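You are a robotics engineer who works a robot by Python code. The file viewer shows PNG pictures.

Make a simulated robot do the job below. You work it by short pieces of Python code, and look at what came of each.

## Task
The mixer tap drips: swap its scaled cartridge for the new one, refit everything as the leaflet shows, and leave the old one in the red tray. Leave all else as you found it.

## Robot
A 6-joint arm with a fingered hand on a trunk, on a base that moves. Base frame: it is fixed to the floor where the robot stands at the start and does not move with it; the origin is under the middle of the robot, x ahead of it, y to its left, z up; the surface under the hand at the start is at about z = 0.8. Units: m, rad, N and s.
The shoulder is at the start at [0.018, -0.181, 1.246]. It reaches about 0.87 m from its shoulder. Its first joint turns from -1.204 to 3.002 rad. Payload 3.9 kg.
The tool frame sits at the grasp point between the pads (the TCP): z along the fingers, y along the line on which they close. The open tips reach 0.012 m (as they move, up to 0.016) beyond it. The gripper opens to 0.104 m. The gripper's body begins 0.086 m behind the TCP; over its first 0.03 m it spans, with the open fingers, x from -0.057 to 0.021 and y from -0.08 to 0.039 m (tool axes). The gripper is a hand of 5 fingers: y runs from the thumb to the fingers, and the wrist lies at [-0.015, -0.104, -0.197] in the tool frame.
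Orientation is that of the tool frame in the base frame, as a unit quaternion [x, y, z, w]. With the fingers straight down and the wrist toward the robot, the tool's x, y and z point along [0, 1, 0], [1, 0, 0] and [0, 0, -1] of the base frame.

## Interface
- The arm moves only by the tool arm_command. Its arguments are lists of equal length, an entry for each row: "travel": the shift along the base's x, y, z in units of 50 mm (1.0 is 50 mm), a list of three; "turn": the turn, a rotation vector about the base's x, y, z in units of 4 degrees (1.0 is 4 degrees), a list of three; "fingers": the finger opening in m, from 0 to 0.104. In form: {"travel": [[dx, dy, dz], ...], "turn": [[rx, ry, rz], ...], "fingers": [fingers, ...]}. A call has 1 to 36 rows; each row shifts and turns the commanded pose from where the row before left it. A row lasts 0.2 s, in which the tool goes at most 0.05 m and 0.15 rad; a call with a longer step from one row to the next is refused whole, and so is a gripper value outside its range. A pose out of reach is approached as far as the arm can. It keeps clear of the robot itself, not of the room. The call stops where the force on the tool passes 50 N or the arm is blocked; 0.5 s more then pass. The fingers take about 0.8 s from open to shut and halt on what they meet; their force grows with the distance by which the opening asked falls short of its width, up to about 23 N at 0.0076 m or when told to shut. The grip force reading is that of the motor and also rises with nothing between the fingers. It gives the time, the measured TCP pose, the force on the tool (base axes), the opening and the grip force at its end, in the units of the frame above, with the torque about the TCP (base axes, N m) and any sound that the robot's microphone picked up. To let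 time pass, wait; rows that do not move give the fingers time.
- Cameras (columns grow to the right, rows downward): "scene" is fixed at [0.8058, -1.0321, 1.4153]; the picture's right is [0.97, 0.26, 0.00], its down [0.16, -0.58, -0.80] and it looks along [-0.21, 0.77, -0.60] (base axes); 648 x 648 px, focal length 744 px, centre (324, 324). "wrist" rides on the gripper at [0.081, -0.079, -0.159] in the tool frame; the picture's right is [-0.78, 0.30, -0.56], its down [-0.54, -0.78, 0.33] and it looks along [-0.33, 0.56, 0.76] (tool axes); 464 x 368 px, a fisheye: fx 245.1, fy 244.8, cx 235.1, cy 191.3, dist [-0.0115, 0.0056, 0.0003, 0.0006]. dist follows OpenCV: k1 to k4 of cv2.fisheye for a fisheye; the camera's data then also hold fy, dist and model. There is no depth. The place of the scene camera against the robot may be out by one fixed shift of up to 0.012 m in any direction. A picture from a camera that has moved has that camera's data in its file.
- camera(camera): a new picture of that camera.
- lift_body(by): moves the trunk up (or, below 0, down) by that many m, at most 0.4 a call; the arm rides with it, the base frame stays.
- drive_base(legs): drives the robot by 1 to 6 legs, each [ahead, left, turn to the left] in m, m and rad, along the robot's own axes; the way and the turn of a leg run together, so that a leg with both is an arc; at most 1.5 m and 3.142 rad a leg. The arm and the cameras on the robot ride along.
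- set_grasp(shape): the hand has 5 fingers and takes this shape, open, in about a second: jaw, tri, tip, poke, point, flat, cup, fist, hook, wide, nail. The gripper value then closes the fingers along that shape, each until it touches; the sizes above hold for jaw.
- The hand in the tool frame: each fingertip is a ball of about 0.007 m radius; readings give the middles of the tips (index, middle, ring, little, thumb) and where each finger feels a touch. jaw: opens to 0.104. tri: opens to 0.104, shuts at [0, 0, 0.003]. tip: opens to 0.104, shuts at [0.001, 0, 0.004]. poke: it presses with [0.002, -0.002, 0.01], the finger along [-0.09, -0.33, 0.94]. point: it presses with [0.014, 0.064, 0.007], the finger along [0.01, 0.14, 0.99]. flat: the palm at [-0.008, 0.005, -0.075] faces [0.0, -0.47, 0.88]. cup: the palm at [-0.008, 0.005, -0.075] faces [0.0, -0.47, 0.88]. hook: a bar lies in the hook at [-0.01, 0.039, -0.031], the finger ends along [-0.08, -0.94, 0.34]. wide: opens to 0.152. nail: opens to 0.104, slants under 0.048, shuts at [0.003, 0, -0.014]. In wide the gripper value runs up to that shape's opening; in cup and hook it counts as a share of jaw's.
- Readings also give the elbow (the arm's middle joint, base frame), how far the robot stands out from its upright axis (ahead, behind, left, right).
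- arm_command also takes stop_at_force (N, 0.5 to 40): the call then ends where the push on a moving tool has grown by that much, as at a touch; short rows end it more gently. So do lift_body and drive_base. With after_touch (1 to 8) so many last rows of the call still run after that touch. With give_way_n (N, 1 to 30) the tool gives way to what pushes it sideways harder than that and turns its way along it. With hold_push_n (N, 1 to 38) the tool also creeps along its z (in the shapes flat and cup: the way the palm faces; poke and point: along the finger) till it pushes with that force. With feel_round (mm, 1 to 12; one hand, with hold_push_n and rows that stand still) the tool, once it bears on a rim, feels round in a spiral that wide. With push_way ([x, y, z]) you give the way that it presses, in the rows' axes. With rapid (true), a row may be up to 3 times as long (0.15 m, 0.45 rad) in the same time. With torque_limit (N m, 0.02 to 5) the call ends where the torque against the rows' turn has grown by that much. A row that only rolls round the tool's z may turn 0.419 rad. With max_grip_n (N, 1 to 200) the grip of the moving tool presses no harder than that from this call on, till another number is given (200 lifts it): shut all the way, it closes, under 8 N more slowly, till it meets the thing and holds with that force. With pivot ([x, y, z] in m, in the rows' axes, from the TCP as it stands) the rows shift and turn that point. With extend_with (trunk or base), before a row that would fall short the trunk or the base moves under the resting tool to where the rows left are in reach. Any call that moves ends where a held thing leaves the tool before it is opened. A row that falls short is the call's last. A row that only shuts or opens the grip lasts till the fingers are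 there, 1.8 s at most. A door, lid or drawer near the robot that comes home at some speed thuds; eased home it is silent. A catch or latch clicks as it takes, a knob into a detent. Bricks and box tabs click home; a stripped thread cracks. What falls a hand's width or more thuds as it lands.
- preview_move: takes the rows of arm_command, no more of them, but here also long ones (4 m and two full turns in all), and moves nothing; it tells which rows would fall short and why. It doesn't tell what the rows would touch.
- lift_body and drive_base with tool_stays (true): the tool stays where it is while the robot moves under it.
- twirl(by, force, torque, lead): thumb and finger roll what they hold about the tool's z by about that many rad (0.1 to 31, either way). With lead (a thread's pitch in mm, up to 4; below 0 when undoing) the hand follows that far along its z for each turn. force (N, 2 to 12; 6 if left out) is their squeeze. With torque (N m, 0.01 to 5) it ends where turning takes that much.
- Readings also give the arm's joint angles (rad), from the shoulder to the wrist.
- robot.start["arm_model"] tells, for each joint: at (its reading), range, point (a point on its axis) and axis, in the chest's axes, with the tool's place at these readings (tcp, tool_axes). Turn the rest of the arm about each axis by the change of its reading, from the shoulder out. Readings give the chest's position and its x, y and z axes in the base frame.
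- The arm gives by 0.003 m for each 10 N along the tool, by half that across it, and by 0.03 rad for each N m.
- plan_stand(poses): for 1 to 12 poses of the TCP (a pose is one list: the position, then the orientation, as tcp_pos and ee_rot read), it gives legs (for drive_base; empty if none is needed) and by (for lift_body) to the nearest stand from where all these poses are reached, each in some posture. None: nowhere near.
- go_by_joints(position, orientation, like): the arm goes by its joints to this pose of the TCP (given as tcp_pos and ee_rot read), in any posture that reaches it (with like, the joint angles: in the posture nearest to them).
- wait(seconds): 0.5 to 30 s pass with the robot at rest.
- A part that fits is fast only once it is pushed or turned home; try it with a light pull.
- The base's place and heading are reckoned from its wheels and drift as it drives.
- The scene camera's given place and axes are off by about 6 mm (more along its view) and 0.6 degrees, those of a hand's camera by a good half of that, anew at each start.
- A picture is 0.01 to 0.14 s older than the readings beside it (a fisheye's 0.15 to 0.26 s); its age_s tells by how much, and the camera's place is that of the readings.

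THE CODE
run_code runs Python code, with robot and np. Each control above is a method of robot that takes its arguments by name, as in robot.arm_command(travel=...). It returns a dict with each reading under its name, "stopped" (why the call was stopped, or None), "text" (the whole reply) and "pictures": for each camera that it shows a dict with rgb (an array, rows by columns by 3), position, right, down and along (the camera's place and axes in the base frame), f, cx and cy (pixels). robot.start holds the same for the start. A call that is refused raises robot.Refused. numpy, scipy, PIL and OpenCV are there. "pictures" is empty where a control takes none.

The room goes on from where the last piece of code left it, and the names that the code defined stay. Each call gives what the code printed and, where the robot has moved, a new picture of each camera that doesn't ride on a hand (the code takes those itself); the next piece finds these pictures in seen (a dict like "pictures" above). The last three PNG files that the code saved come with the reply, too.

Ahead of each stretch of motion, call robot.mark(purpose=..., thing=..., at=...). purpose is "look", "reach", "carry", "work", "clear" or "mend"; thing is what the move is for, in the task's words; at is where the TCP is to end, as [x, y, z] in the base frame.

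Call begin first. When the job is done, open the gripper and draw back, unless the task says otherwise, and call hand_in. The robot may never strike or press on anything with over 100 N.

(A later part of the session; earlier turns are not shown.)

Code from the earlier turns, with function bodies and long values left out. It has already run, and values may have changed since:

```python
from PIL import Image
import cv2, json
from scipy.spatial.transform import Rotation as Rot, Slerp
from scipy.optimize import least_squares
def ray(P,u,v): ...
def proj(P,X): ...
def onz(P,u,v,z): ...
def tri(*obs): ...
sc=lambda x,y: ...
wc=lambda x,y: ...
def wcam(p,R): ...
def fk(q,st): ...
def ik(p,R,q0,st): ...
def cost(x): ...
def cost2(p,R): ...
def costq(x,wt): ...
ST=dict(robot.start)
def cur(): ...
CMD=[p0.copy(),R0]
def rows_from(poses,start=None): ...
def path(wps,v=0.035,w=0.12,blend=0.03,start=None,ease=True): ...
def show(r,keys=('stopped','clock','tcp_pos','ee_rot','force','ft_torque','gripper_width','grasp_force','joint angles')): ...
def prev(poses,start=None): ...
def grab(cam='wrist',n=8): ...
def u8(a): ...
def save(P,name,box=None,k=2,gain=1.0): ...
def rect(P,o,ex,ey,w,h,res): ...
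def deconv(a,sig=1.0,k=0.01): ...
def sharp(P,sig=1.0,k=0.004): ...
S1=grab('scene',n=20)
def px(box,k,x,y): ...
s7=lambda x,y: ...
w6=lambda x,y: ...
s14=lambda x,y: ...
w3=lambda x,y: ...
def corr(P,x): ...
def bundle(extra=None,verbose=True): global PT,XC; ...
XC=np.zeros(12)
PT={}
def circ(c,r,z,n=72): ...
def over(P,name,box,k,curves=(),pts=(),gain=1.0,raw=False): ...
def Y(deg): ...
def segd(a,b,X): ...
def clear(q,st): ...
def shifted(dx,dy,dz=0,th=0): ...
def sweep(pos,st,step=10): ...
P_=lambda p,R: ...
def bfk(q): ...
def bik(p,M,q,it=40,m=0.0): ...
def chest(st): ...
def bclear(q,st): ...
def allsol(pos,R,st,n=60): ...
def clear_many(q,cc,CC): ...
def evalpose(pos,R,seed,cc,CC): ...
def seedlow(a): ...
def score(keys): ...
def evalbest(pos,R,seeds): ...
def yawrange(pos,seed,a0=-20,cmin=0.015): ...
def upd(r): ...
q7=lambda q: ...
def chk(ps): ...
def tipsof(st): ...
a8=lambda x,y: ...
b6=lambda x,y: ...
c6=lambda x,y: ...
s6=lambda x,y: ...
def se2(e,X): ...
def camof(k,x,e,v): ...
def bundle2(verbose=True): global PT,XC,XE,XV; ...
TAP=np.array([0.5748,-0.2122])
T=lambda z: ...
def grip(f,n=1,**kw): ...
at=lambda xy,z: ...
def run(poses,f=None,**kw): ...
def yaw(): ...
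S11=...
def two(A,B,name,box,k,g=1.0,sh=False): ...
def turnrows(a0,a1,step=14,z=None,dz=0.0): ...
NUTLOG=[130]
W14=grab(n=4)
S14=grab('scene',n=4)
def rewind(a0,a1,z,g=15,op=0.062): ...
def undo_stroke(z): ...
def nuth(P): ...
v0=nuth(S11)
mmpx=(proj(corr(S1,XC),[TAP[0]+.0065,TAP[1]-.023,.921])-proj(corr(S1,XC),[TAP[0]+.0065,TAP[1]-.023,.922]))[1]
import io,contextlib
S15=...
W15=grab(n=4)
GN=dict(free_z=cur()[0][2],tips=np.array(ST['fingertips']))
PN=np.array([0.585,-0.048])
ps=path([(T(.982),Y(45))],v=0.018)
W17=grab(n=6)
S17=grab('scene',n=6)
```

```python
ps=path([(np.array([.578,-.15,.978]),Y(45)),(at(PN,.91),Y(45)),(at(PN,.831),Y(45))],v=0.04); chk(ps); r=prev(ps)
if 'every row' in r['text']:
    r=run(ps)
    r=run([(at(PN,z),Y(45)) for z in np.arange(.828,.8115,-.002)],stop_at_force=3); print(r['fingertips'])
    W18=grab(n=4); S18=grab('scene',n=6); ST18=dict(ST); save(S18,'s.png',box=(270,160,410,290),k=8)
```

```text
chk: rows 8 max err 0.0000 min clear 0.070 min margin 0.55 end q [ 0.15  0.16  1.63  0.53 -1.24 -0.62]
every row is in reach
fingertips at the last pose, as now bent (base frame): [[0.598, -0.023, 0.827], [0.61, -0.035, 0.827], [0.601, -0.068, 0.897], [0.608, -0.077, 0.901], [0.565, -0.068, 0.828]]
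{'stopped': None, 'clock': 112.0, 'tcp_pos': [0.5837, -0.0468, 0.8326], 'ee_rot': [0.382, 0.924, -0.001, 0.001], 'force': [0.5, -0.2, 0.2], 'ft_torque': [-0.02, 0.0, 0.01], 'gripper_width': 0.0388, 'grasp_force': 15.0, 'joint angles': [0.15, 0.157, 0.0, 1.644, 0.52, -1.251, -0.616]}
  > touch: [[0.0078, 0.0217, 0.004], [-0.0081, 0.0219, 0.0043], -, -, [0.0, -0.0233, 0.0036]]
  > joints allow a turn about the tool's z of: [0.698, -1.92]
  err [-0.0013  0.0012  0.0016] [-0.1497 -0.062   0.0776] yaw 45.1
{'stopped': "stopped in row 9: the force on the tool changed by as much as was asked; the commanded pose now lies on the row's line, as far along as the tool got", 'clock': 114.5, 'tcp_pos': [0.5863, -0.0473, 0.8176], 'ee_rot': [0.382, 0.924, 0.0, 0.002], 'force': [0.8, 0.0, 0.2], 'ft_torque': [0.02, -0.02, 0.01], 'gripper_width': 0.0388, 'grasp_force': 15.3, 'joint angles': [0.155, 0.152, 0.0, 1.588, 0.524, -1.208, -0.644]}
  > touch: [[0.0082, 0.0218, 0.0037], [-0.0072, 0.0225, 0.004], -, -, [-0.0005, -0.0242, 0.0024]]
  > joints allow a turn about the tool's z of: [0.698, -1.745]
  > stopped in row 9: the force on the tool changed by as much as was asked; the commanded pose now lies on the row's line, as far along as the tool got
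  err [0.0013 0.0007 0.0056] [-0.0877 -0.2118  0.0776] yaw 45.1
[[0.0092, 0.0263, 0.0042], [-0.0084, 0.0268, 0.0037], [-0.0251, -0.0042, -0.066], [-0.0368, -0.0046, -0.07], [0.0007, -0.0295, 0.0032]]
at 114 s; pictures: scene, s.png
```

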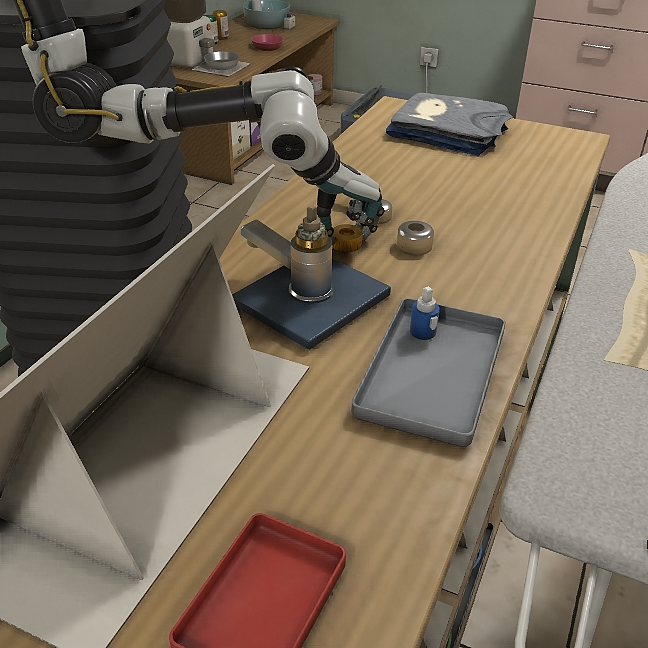

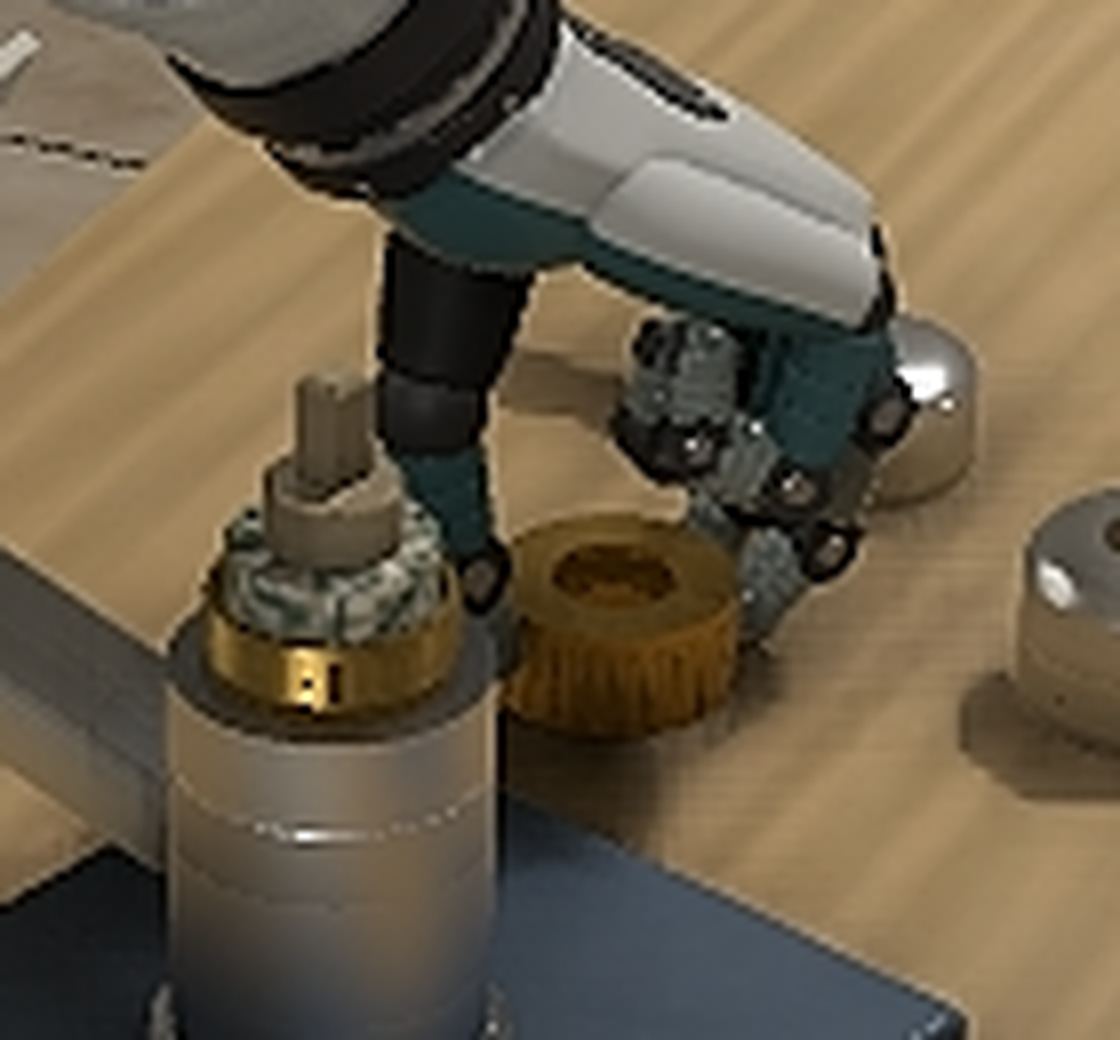

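```python
GN['park']=CMD[0].copy(); print(GN['park'])
robot.mark(purpose='clear',thing='brass nut',at=at(PN,.89).tolist())
r=grip(0.064,1)
ZS=.9425
robot.mark(purpose='reach',thing='old cartridge',at=T(ZS).tolist())
ps=path([(at(PN,.89),Y(45)),(np.array([.578,-.13,.98]),Y(57)),(T(.985),Y(63.2)),(T(ZS),Y(63.2))],v=0.038,blend=0.02); chk(ps); r=prev(ps)
print(np.array([p for p,R in ps]))
if 'every row' in r['text']:
    n=len(ps); r=run(ps,f=np.interp(np.arange(n),[0,2,n-3,n],[.064,.064,.03,.03])); print(r['fingertips'])
    W19=grab(n=6); S19=grab('scene',n=6); ST19=dict(ST); save(sharp(W19,1,.02),'w.png',box=(160,170,290,300),k=8,gain=1.4); save(S19,'s.png',box=(270,150,350,280),k=9)
```

```text
[ 0.585  -0.048   0.8176]
{'stopped': None, 'clock': 116.0, 'tcp_pos': [0.5862, -0.0476, 0.8171], 'ee_rot': [0.382, 0.924, 0.0, 0.001], 'force': [-0.2, -0.1, 0.5], 'ft_torque': [0.0, 0.0, -0.02], 'gripper_width': 0.0635, 'grasp_force': 0.1, 'joint angles': [0.155, 0.152, 0.0, 1.587, 0.524, -1.208, -0.644]}
  > mean force: [-0.02, 0.09, 0.4]
  > joints allow a turn about the tool's z of: [0.698, -1.745]
  err [ 0.0012  0.0004 -0.0005] [-0.0439 -0.1059  0.0776] yaw 45.1
  tips [[0.0091, 0.0388, 0.0033], [-0.0081, 0.0386, 0.0043], [-0.0248, -0.0061, -0.0573], [-0.037, -0.008, -0.0624], [-0.0001, -0.0399, 0.0036]]
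chk: rows 10 max err 0.0000 min clear 0.026 min margin 0.53 end q [ 0.15  0.83  1.68  1.33 -1.36 -0.84]
every row is in reach
fingertips at the last pose, as now bent (base frame): [[0.585, -0.173, 0.937], [0.601, -0.181, 0.937], [0.595, -0.228, 0.998], [0.605, -0.235, 1.004], [0.558, -0.247, 0.938]]
[[ 0.585  -0.048   0.8337]
 [ 0.585  -0.048   0.8696]
 [ 0.5841 -0.0588  0.9013]
 [ 0.5821 -0.0825  0.9279]
 [ 0.58   -0.1067  0.9544]
 [ 0.578  -0.1328  0.9767]
 [ 0.5766 -0.1669  0.9822]
 [ 0.5752 -0.2009  0.9825]
 [ 0.5748 -0.2122  0.9586]
 [ 0.5748 -0.2122  0.9425]]
{'stopped': None, 'clock': 118.6, 'tcp_pos': [0.5743, -0.2103, 0.9418], 'ee_rot': [0.233, 0.972, 0.0, -0.001], 'force': [0.1, 0.8, 0.7], 'ft_torque': [0.02, 0.02, 0.02], 'gripper_width': 0.0296, 'grasp_force': 0.1, 'joint angles': [0.148, 0.824, 0.0, 1.709, 1.307, -1.361, -0.812]}
  > joints allow a turn about the tool's z of: [2.793, -0.698]
  err [-0.0005  0.0019 -0.0007] [ 0.0266  0.1115 -0.1603] yaw 63.0
[[0.0078, 0.0218, 0.0039], [-0.0088, 0.0215, 0.0047], [-0.0263, -0.0068, -0.0554], [-0.0365, -0.008, -0.0612], [-0.0002, -0.022, 0.003]]
at 119 s; pictures: scene, w.png, s.png
```

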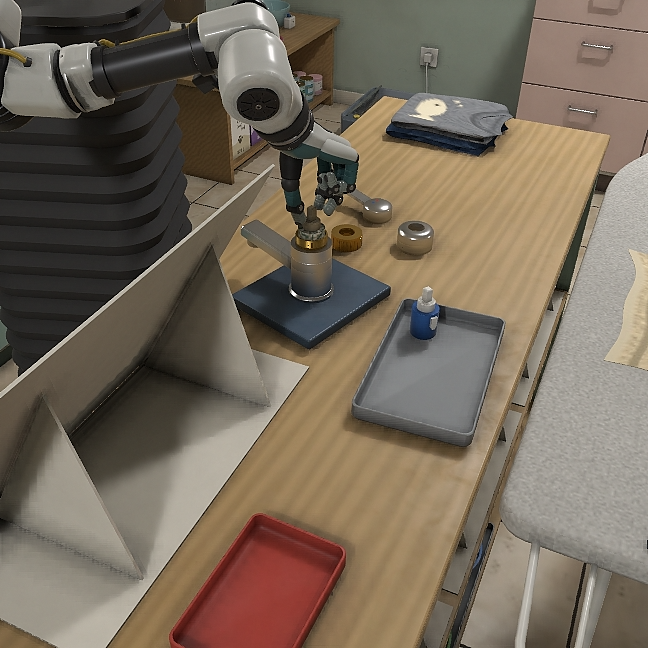

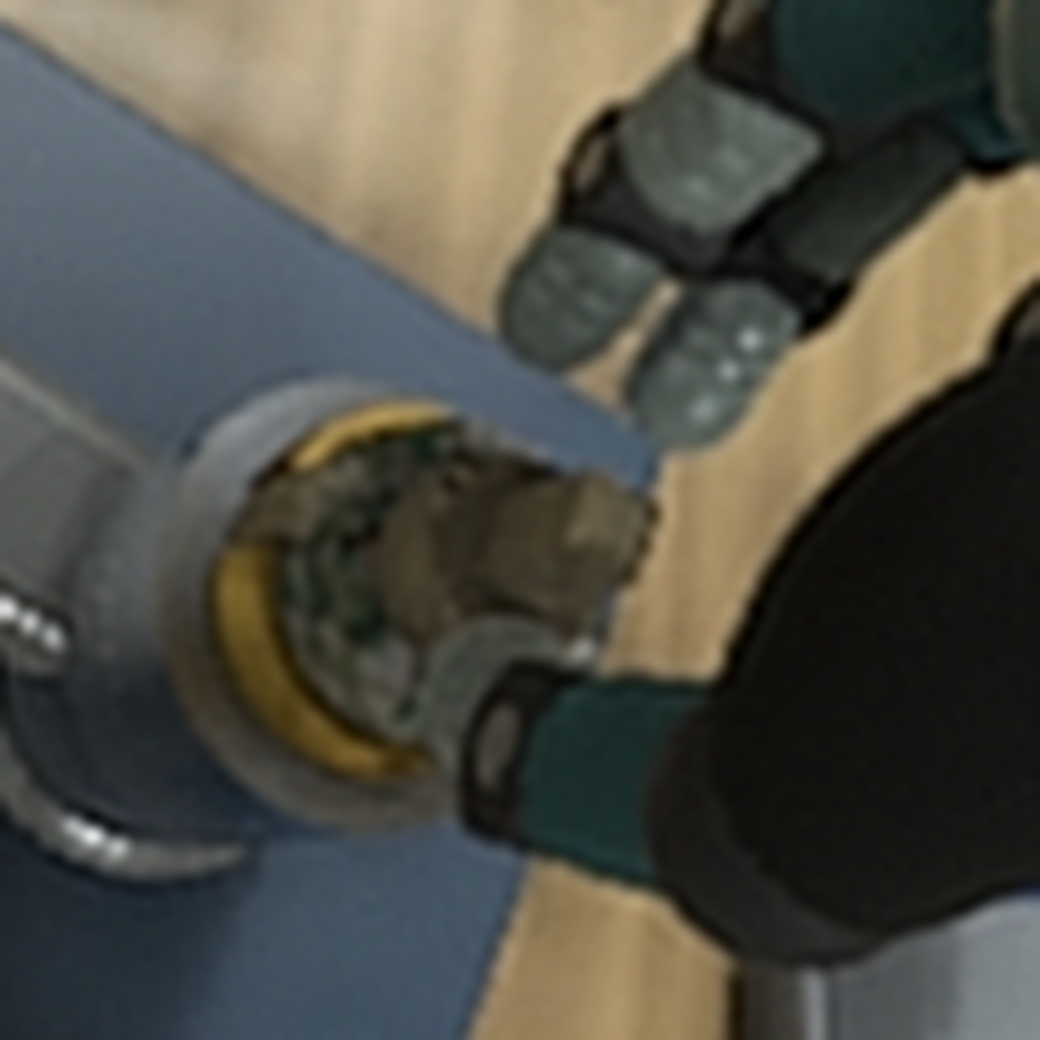

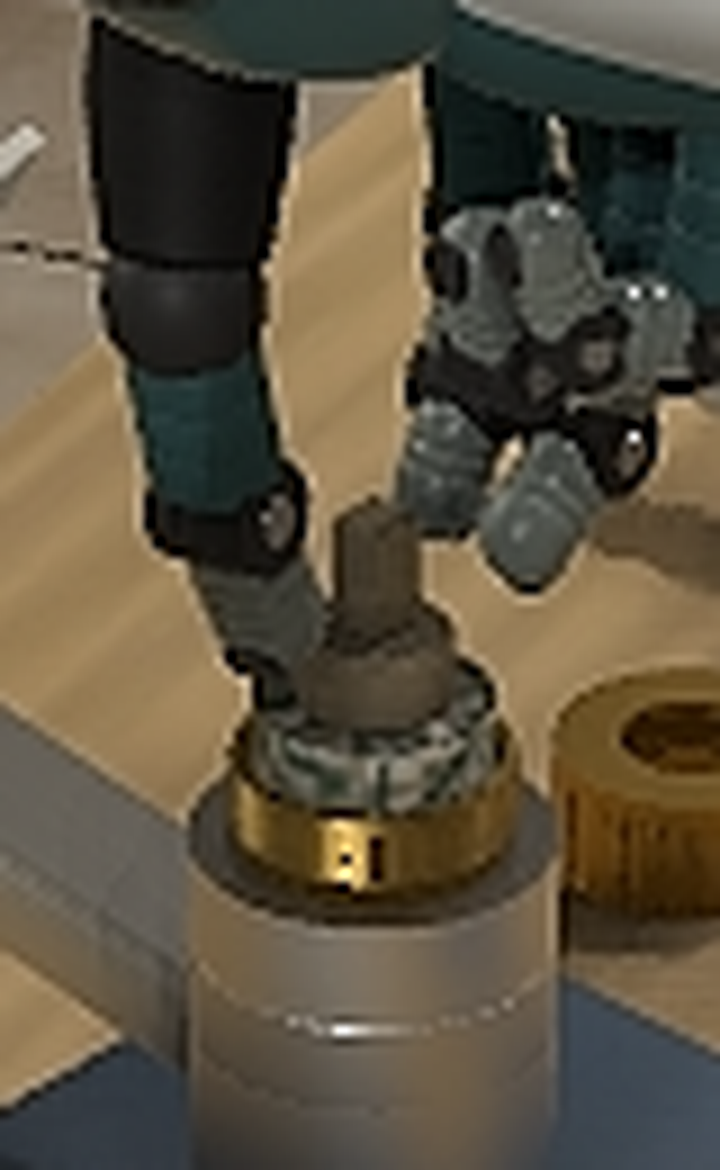

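```python
r=grip(0.0,2,max_grip_n=18)
W20=grab(n=6); S20=grab('scene',n=6); ST20=dict(ST); save(sharp(W20,1,.02),'w.png',box=(160,170,290,300),k=8,gain=1.4); save(S20,'s.png',box=(270,150,350,280),k=9)
```

```text
{'stopped': None, 'clock': 121.1, 'tcp_pos': [0.5742, -0.2104, 0.9414], 'ee_rot': [0.233, 0.972, -0.001, -0.001], 'force': [-1.8, -2.8, 0.3], 'ft_torque': [0.02, 0.0, 0.05], 'gripper_width': 0.0031, 'grasp_force': 17.8, 'joint angles': [0.152, 0.82, 0.0, 1.707, 1.302, -1.363, -0.813]}
  > mean force: [-0.23, -0.75, 0.32]
  > touch: [[0.0034, 0.0032, 0.0026], [-0.0063, 0.0041, 0.0038], -, -, [0.0007, -0.0045, 0.0016]]
  > joints allow a turn about the tool's z of: [2.793, -0.698]
  err [-0.0006  0.0018 -0.0011] [-0.085   0.1381 -0.1603] yaw 63.0
  tips [[0.0083, 0.0025, 0.0033], [-0.0099, 0.0061, 0.004], [-0.0258, -0.0071, -0.0645], [-0.0361, -0.0073, -0.0693], [0.0004, -0.0096, 0.0015]]
at 121 s; pictures: scene, w.png, s.png
```

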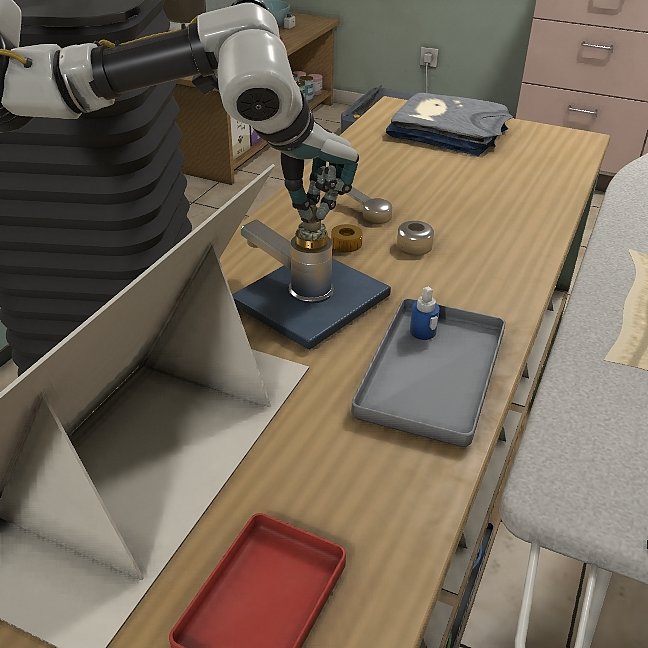

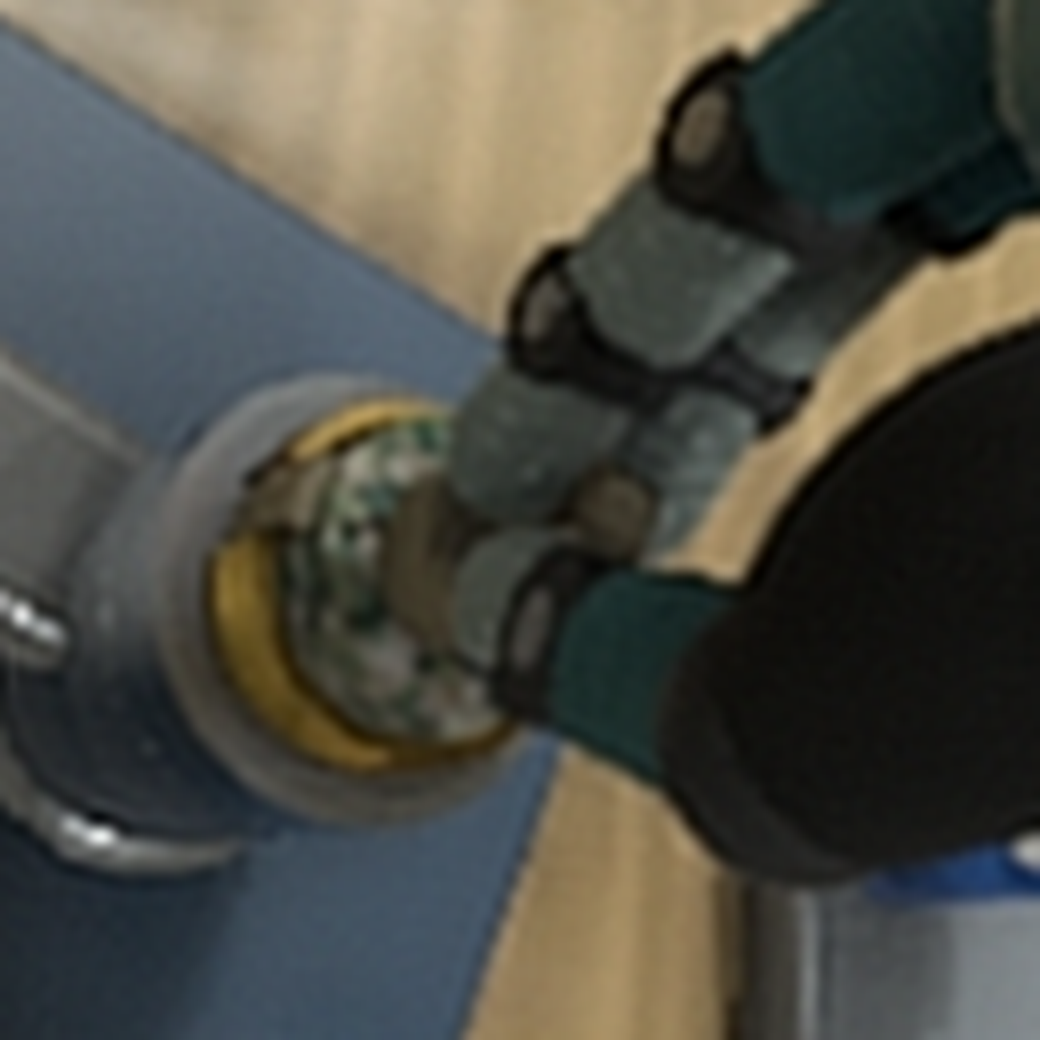

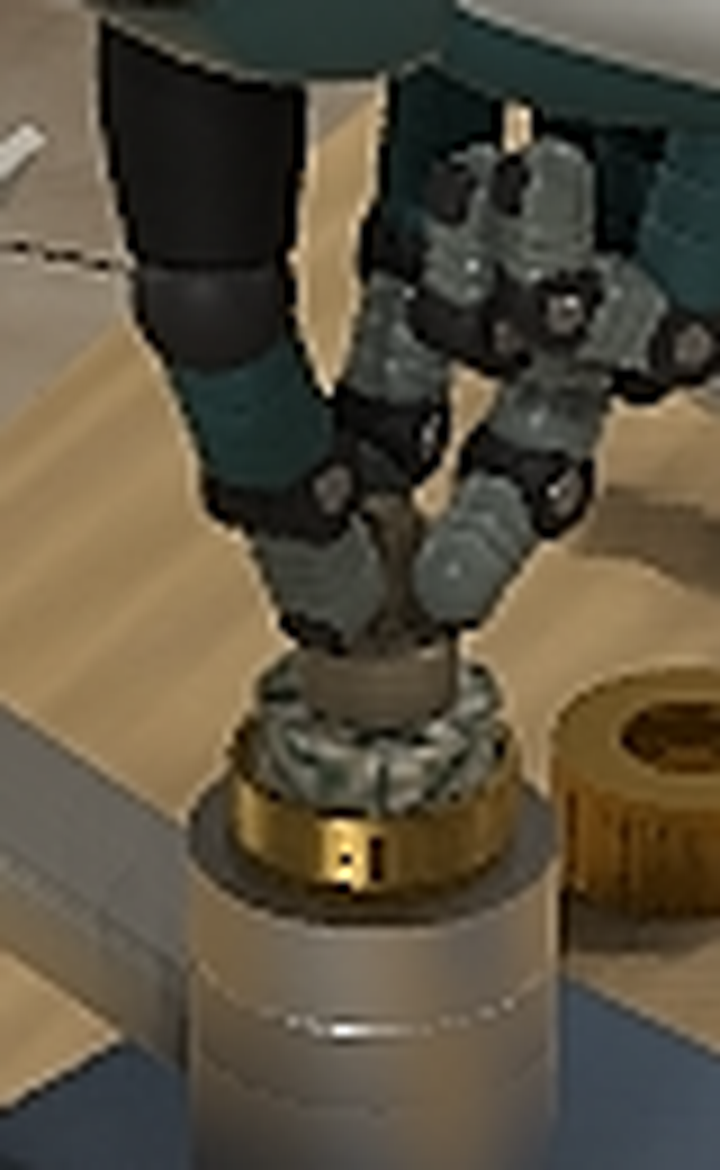

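```python
robot.mark(purpose='work',thing='old cartridge',at=T(.99).tolist())
r=run([(T(z),Y(63.2)) for z in np.linspace(ZS,.99,11)[1:]],stop_at_force=22); print(r['fingertips'])
W21=grab(n=6); S21=grab('scene',n=6); ST21=dict(ST); save(sharp(W21,1,.02),'w.png',box=(130,170,290,310),k=7,gain=1.4); save(S21,'s.png',box=(270,150,350,280),k=9)
```

```text
{'stopped': None, 'clock': 123.7, 'tcp_pos': [0.5754, -0.2118, 0.9887], 'ee_rot': [0.233, 0.972, -0.001, -0.001], 'force': [-0.6, 0.0, 0.6], 'ft_torque': [-0.02, 0.03, -0.01], 'gripper_width': 0.0, 'grasp_force': 12.9, 'joint angles': [0.171, 0.92, 0.0, 1.785, 1.384, -1.381, -0.721]}
  > touch: [[0.0052, 0.0125, -0.0072], [-0.0036, 0.0121, -0.0073], -, -, -]
  > joints allow a turn about the tool's z of: [2.618, -0.698]
  err [ 0.0006  0.0004 -0.0013] [-0.085   0.1381 -0.1603] yaw 63.0
[[0.0084, 0.0021, 0.0025], [-0.0101, -0.0019, 0.0007], [-0.0239, -0.0036, -0.0662], [-0.0362, -0.0059, -0.07], [0.0009, -0.0002, 0.0004]]
at 124 s; pictures: scene, w.png, s.png
```

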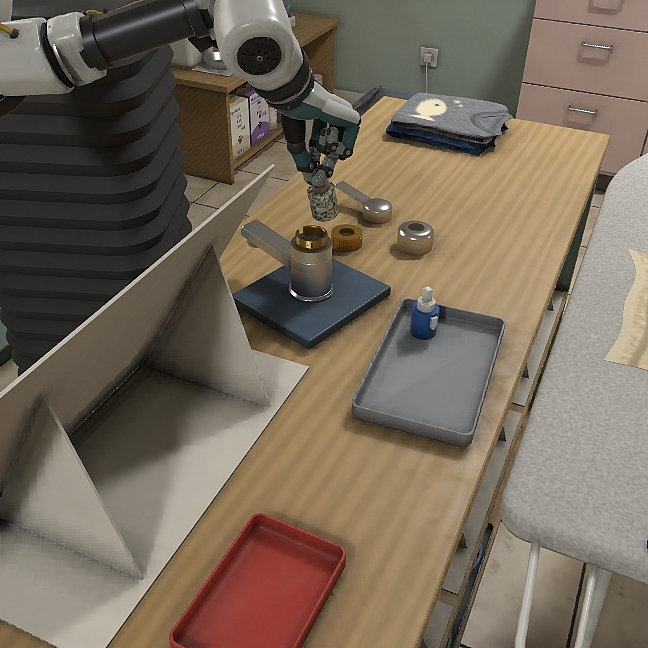

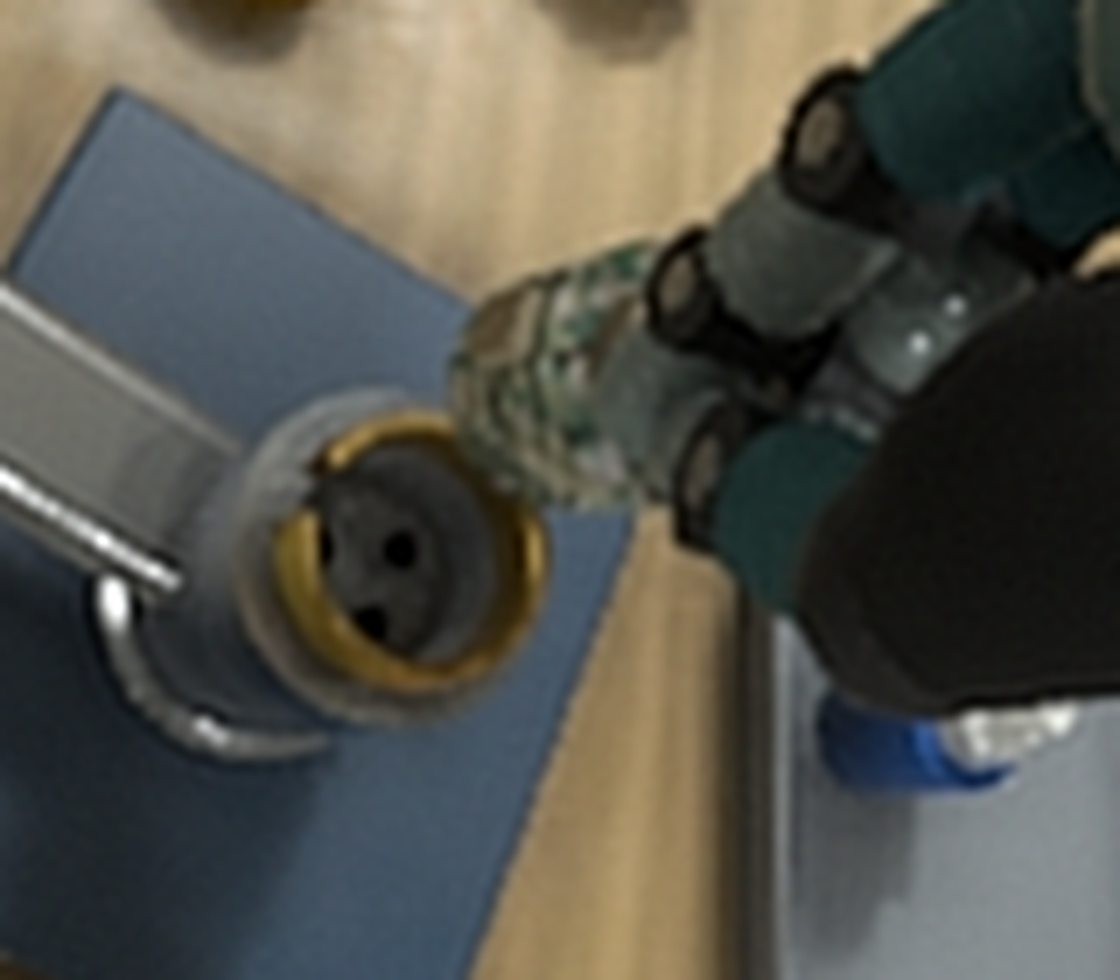

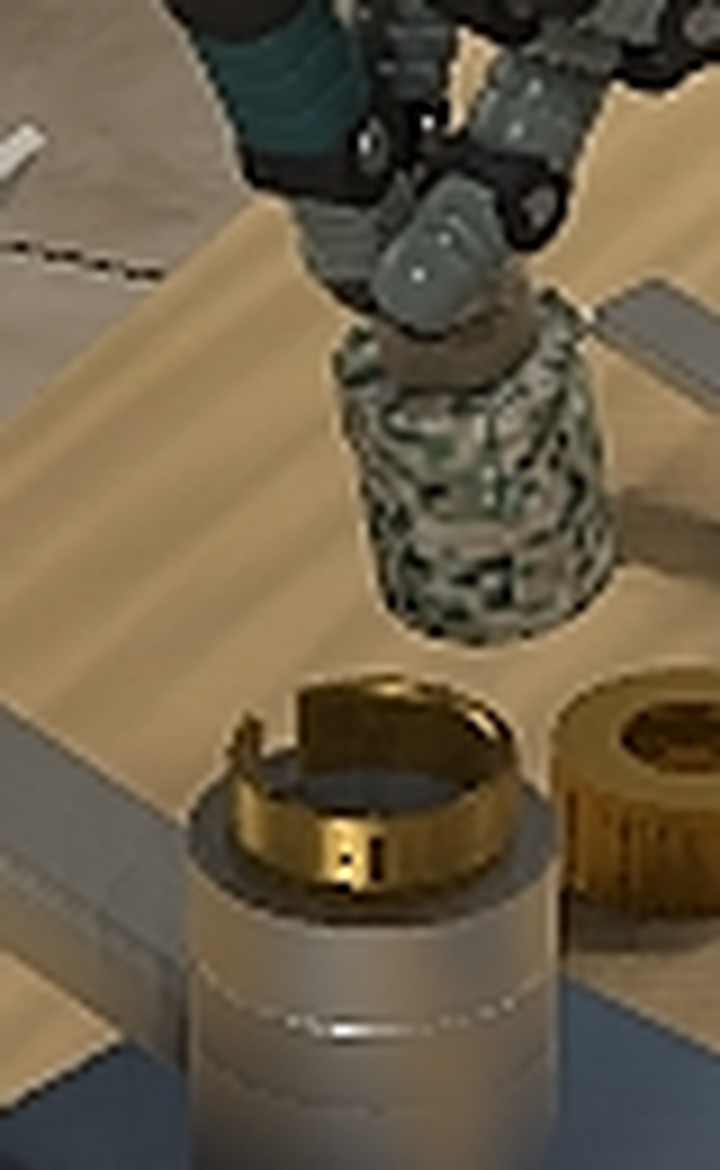

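```python
def cyl_circ(c,ax,r,h,n=72):
    ax=ax/np.linalg.norm(ax); u=np.cross(ax,[0,1,0]);u/=np.linalg.norm(u);v=np.cross(ax,u); a=np.linspace(0,2*np.pi,n+1)
    return c+ax*h+r*(np.cos(a)[:,None]*u+np.sin(a)[:,None]*v)
def hulld(C,X,uv):
    h=cv2.convexHull((proj(C,X)*100).astype(np.float32)); return np.array([cv2.pointPolygonTest(h,(float(u*100),float(v*100)),True)/100 for u,v in uv])
s9=lambda x,y:px((270,150),9,x,y); w7=lambda x,y:px((130,170),7,x,y)
so=[s9(*p) for p in [(335,365),(350,450),(365,530),(385,605),(425,638),(480,647),(550,632),(600,590),(617,540),(606,440),(590,350),(575,305),(550,289),(352,333)]]
wo=[w7(*p) for p in [(640,241),(580,262),(520,281),(478,305),(451,370),(460,430),(500,480),(560,505),(620,508)]]
CS=corr(S21,XC); CW=corr(W21,XC)
def f(x):
    ax=np.array([x[3],x[4],1.]); X=np.vstack([cyl_circ(x[:3],ax,.0175,0),cyl_circ(x[:3],ax,.0175,.04)])
    return np.r_[hulld(CS,X,so),hulld(CW,X,wo)]
s=least_squares(f,np.r_[0.586,-0.19,0.927,-.1,-.2],diff_step=1e-3,x_scale=[.001,.001,.001,.02,.02]); print(s.x,s.fun.round(1))
cb=s.x[:3]; cax=np.r_[s.x[3:5],1]; cax/=np.linalg.norm(cax); p,R=cur()
print('tilt',np.degrees(np.arccos(cax[2])),'bottom in tool',R.inv().apply(cb-p),'axis in tool',R.inv().apply(cax),'stem top in tool',R.inv().apply(cb+cax*.068-p))
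cs=[cyl_circ(cb,cax,.0175,0),cyl_circ(cb,cax,.0175,.04),cyl_circ(cb,cax,.0115,.05),cyl_circ(cb,cax,.006,.068)]
over(S21,'s.png',(280,150,360,260),9,cs); over(sharp(W21,1,.02),'w.png',(160,170,290,280),8,cs,gain=1.4);
```

```text
[ 0.5892 -0.191   0.9302 -0.164  -0.1865] [-0.1 -0.6 -1.1 -1.  -0.5 -0.3 -0.1  1.   1.  -0.2 -0.5 -0.1  0.6  0.6 -0.1  0.5  0.5  0.1  0.7  1.   1.1  0.4  0.7]
tilt 13.946605542685935 bottom in tool [-0.003   0.0249  0.0585] axis in tool [ 0.0613 -0.2358 -0.9699] stem top in tool [ 0.0012  0.0089 -0.0075]
at 124 s; pictures: s.png, w.png
```

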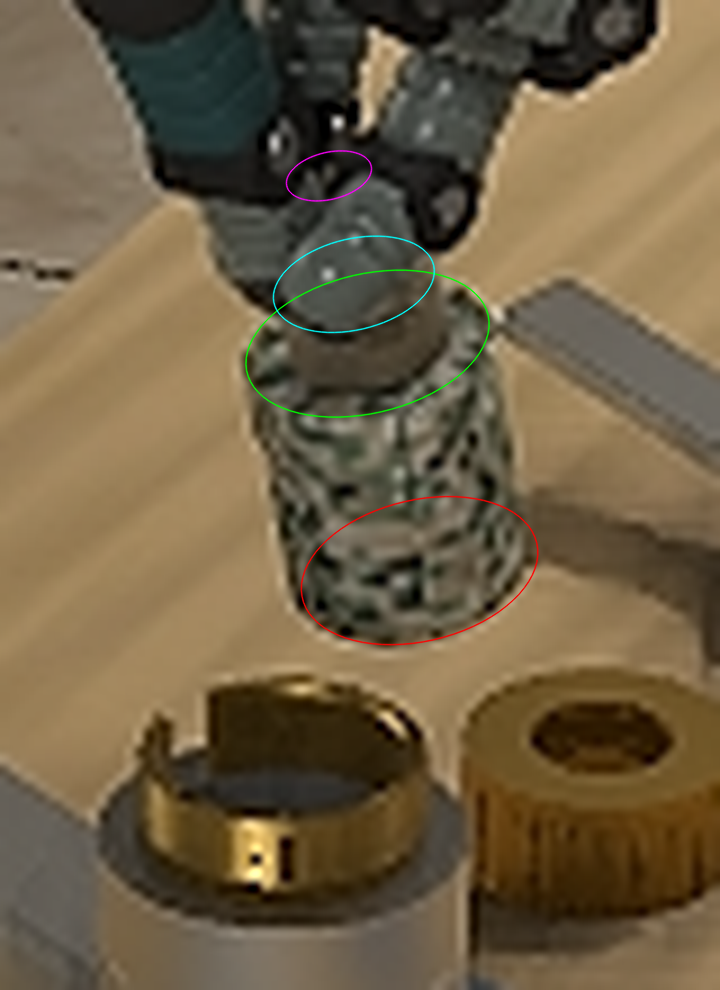

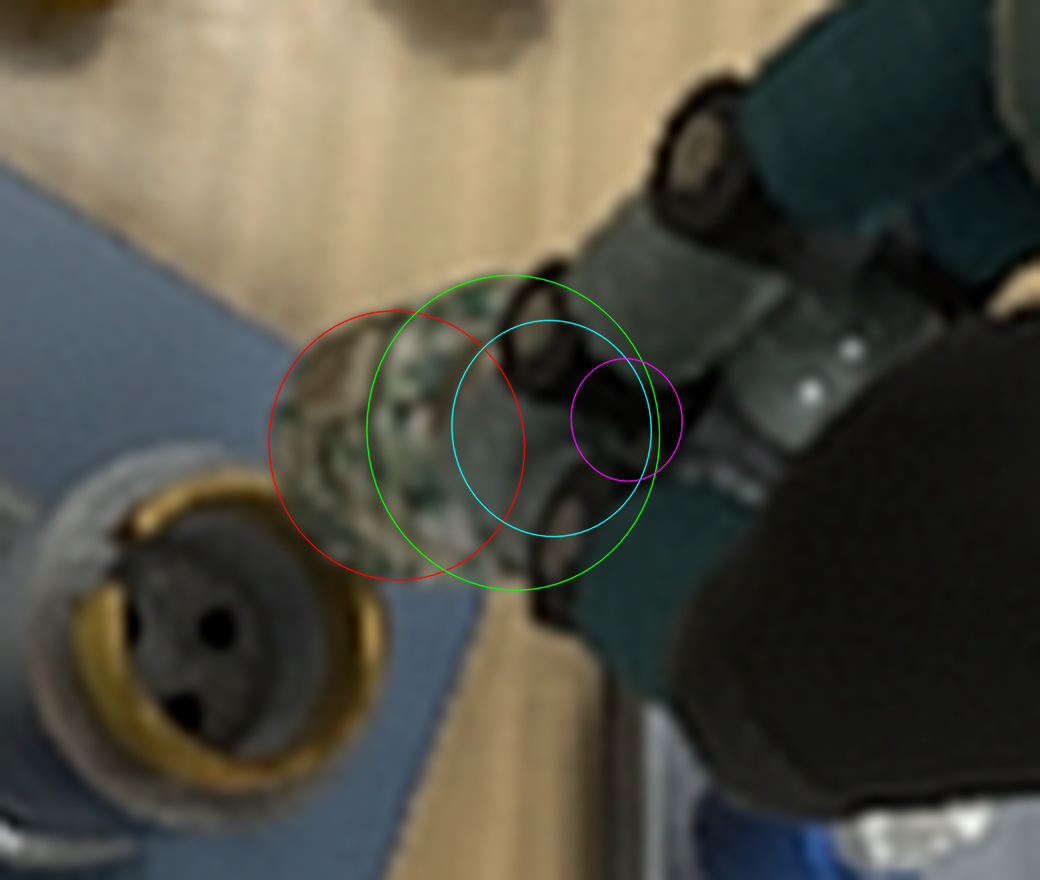

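```python
def align(a,b):
    v=np.cross(a,b); s=np.linalg.norm(v); return Rot.from_rotvec(v/s*np.arctan2(s,a@b)) if s>1e-9 else Rot.identity()
dR=align(cax,np.array([0,0,1.])); 
def movebody(c_now,c_goal,dR):
    p,R=CMD; return (c_goal+dR.apply(p-c_now),dR*R)
goal=movebody(cb,T(.918),dR); print(goal[0],goal[1].as_quat())
robot.mark(purpose='mend',thing='old cartridge',at=goal[0].tolist())
ps=[movebody(cb,cb+(T(.918)-cb)*t,Rot.from_rotvec(dR.as_rotvec()*t)) for t in (0.1,0.28,0.5,0.72,0.9,1)]
chk(ps+[(goal[0]-[0,0,.04],goal[1])]); r=prev(ps)
if 'every row' in r['text']:
    r=run(ps); print(r['fingertips'])
    W22=grab(n=6); S22=grab('scene',n=6); ST22=dict(ST)
    cs=[circ(TAP,.0175,.918),circ(TAP,.0175,.958),circ(TAP,.021,.910),circ(TAP,.018,.910)]
    over(S22,'s.png',(275,170,350,270),12,cs); over(sharp(W22,1,.02),'w.png',(160,190,270,290),10,cs,gain=1.4)
```

```text
[ 0.5704 -0.222   0.9822] [ 0.23    0.9656 -0.1073 -0.0569]
chk: rows 7 max err 0.0000 min clear 0.048 min margin 0.27 end q [ 0.3   0.68  1.63  1.04 -1.68 -0.79]
every row is in reach
fingertips at the last pose, as now bent (base frame): [[0.564, -0.217, 0.978], [0.579, -0.228, 0.98], [0.602, -0.224, 1.044], [0.613, -0.231, 1.049], [0.57, -0.221, 0.981]]
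{'stopped': None, 'clock': 125.4, 'tcp_pos': [0.5711, -0.2221, 0.9802], 'ee_rot': [0.233, 0.965, -0.108, -0.056], 'force': [-1.4, 0.2, -0.2], 'ft_torque': [-0.01, 0.02, -0.02], 'gripper_width': 0.0, 'grasp_force': 12.4, 'joint angles': [0.332, 0.721, 0.0, 1.714, 1.091, -1.747, -0.696]}
  > touch: [[0.005, 0.0122, -0.0069], [-0.0038, 0.0121, -0.0071], -, -, -]
  > joints allow a turn about the tool's z of: [2.618, -0.349]
  err [ 0.0007 -0.0001 -0.002 ] [-0.1312 -0.1098 -0.3279] yaw 63.3
[[0.0084, 0.0021, 0.0025], [-0.0101, -0.0019, 0.0007], [-0.0239, -0.0036, -0.0662], [-0.0362, -0.0059, -0.07], [0.0009, -0.0002, 0.0004]]
at 125 s; pictures: scene, s.png, w.png
```

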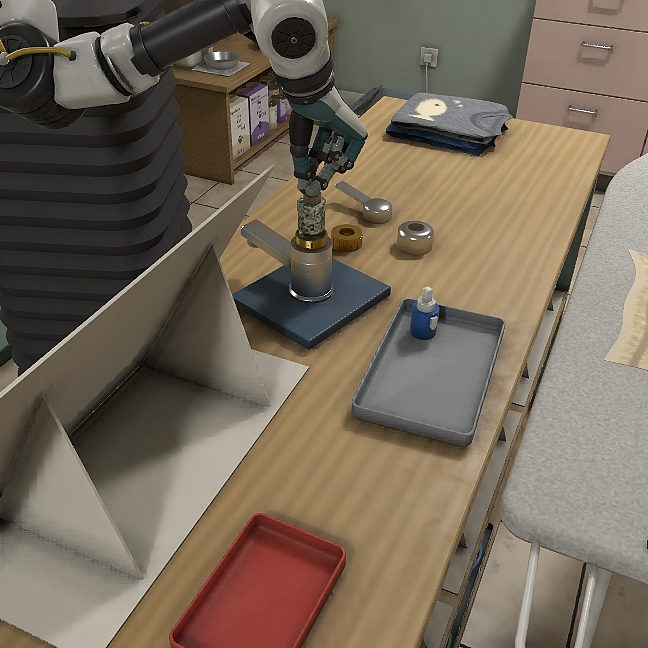

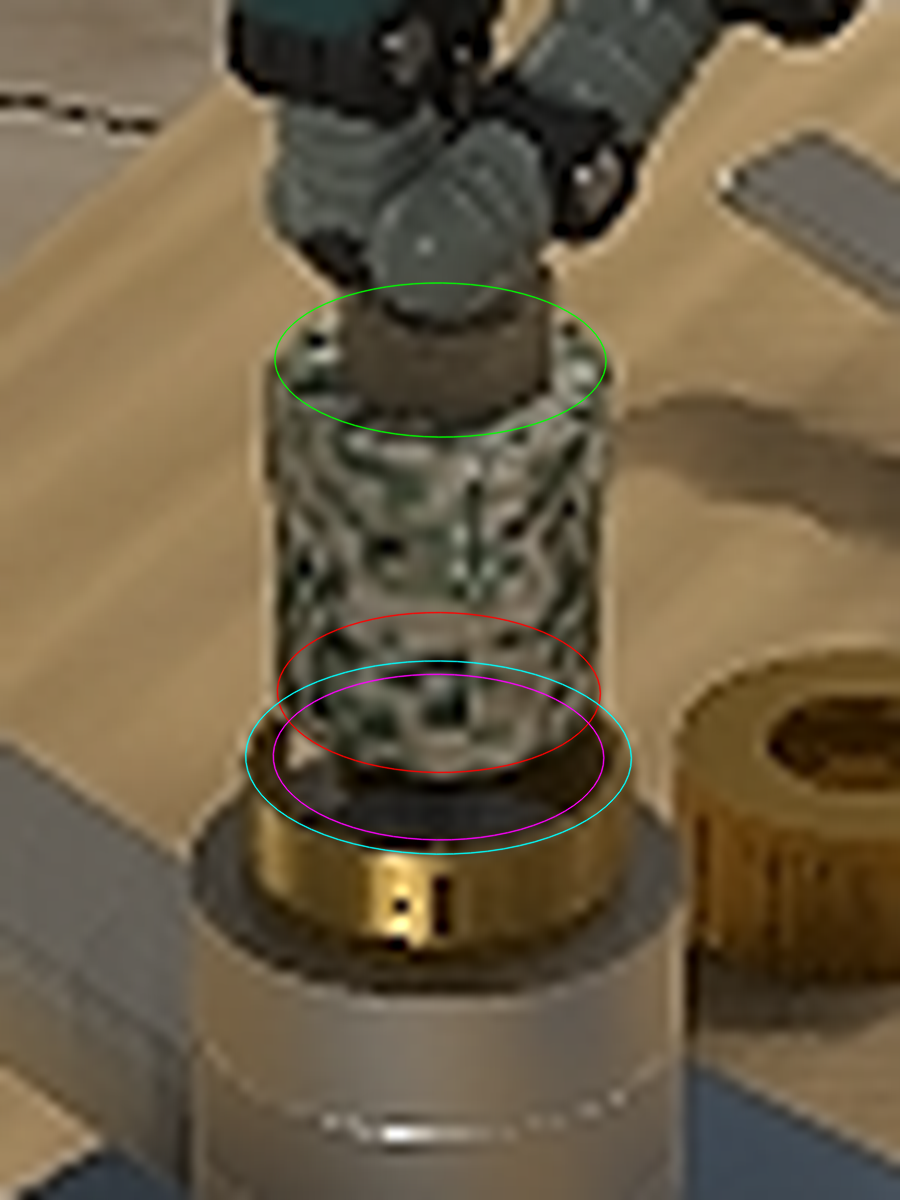

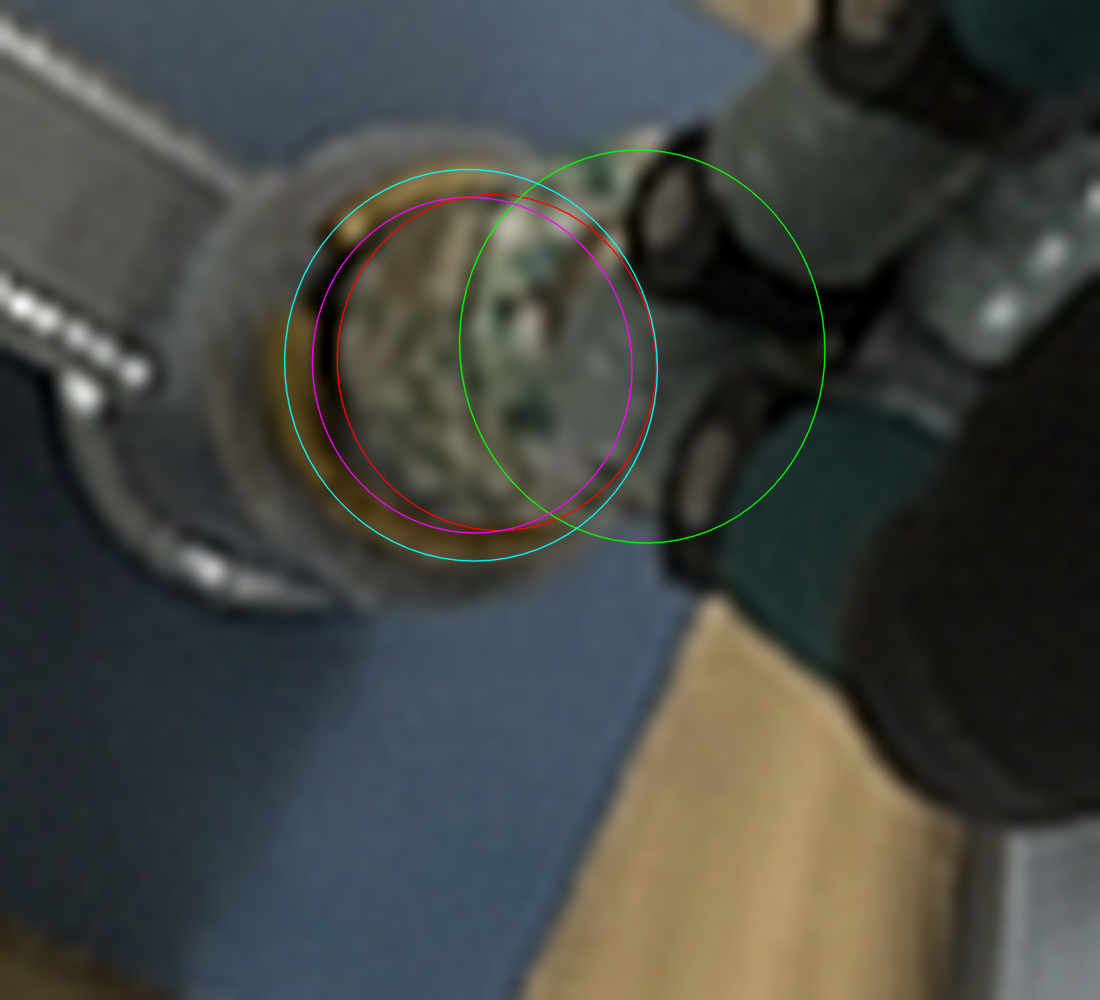

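```python
def keycurve(c,zb,deg,r=0.0197,w=0.004,z0=0.017,z1=0.021,z2=0.0355):
    a=np.radians(deg); u=np.array([np.cos(a),np.sin(a),0]); v=np.array([-u[1],u[0],0]); o=np.array([c[0],c[1],zb])+r*u
    return np.array([o+[0,0,z0],o+w*v+[0,0,z1],o+w*v+[0,0,z2],o-w*v+[0,0,z2],o-w*v+[0,0,z1],o+[0,0,z0]])
def notch(deg=153.2,w=0.0047):
    a=np.radians(deg); u=np.array([np.cos(a),np.sin(a),0]); v=np.array([-u[1],u[0],0]); o=T(.910)
    return np.array([o+.0175*u+w*v,o+.0205*u+w*v,o+.0205*u-w*v,o+.0175*u-w*v])
a=over(sharp(W22,1,.01),None,(180,195,240,255),12,[keycurve(TAP,.917,153.2),keycurve(TAP,.917,140),notch()],gain=1.8)
b=over(sharp(W19,1,.01),None,(180,205,240,265),12,[keycurve(TAP,.879,153.2),notch(),circ(TAP,.021,.910)],gain=1.8)
Image.fromarray(np.hstack([a,b])).save('w.png')
a=over(sharp(W21,1,.01),None,(160,220,220,280),12,[notch(),circ(TAP,.021,.910)],gain=1.8)
b=over(S21,None,(285,215,345,275),12,[notch(),circ(TAP,.021,.910)])
Image.fromarray(np.hstack([a,b])).save('s.png')
over(S1,'s2.png',(395,275,460,350),12,[keycurve(PT['stem'],PT['stem'][2]-.068,-47.6),circ(PT['stem'],.0175,PT['stem'][2]-.068),circ(PT['stem'],.0175,PT['stem'][2]-.028)]);
```

```text
at 125 s; pictures: w.png, s.png, s2.png
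```

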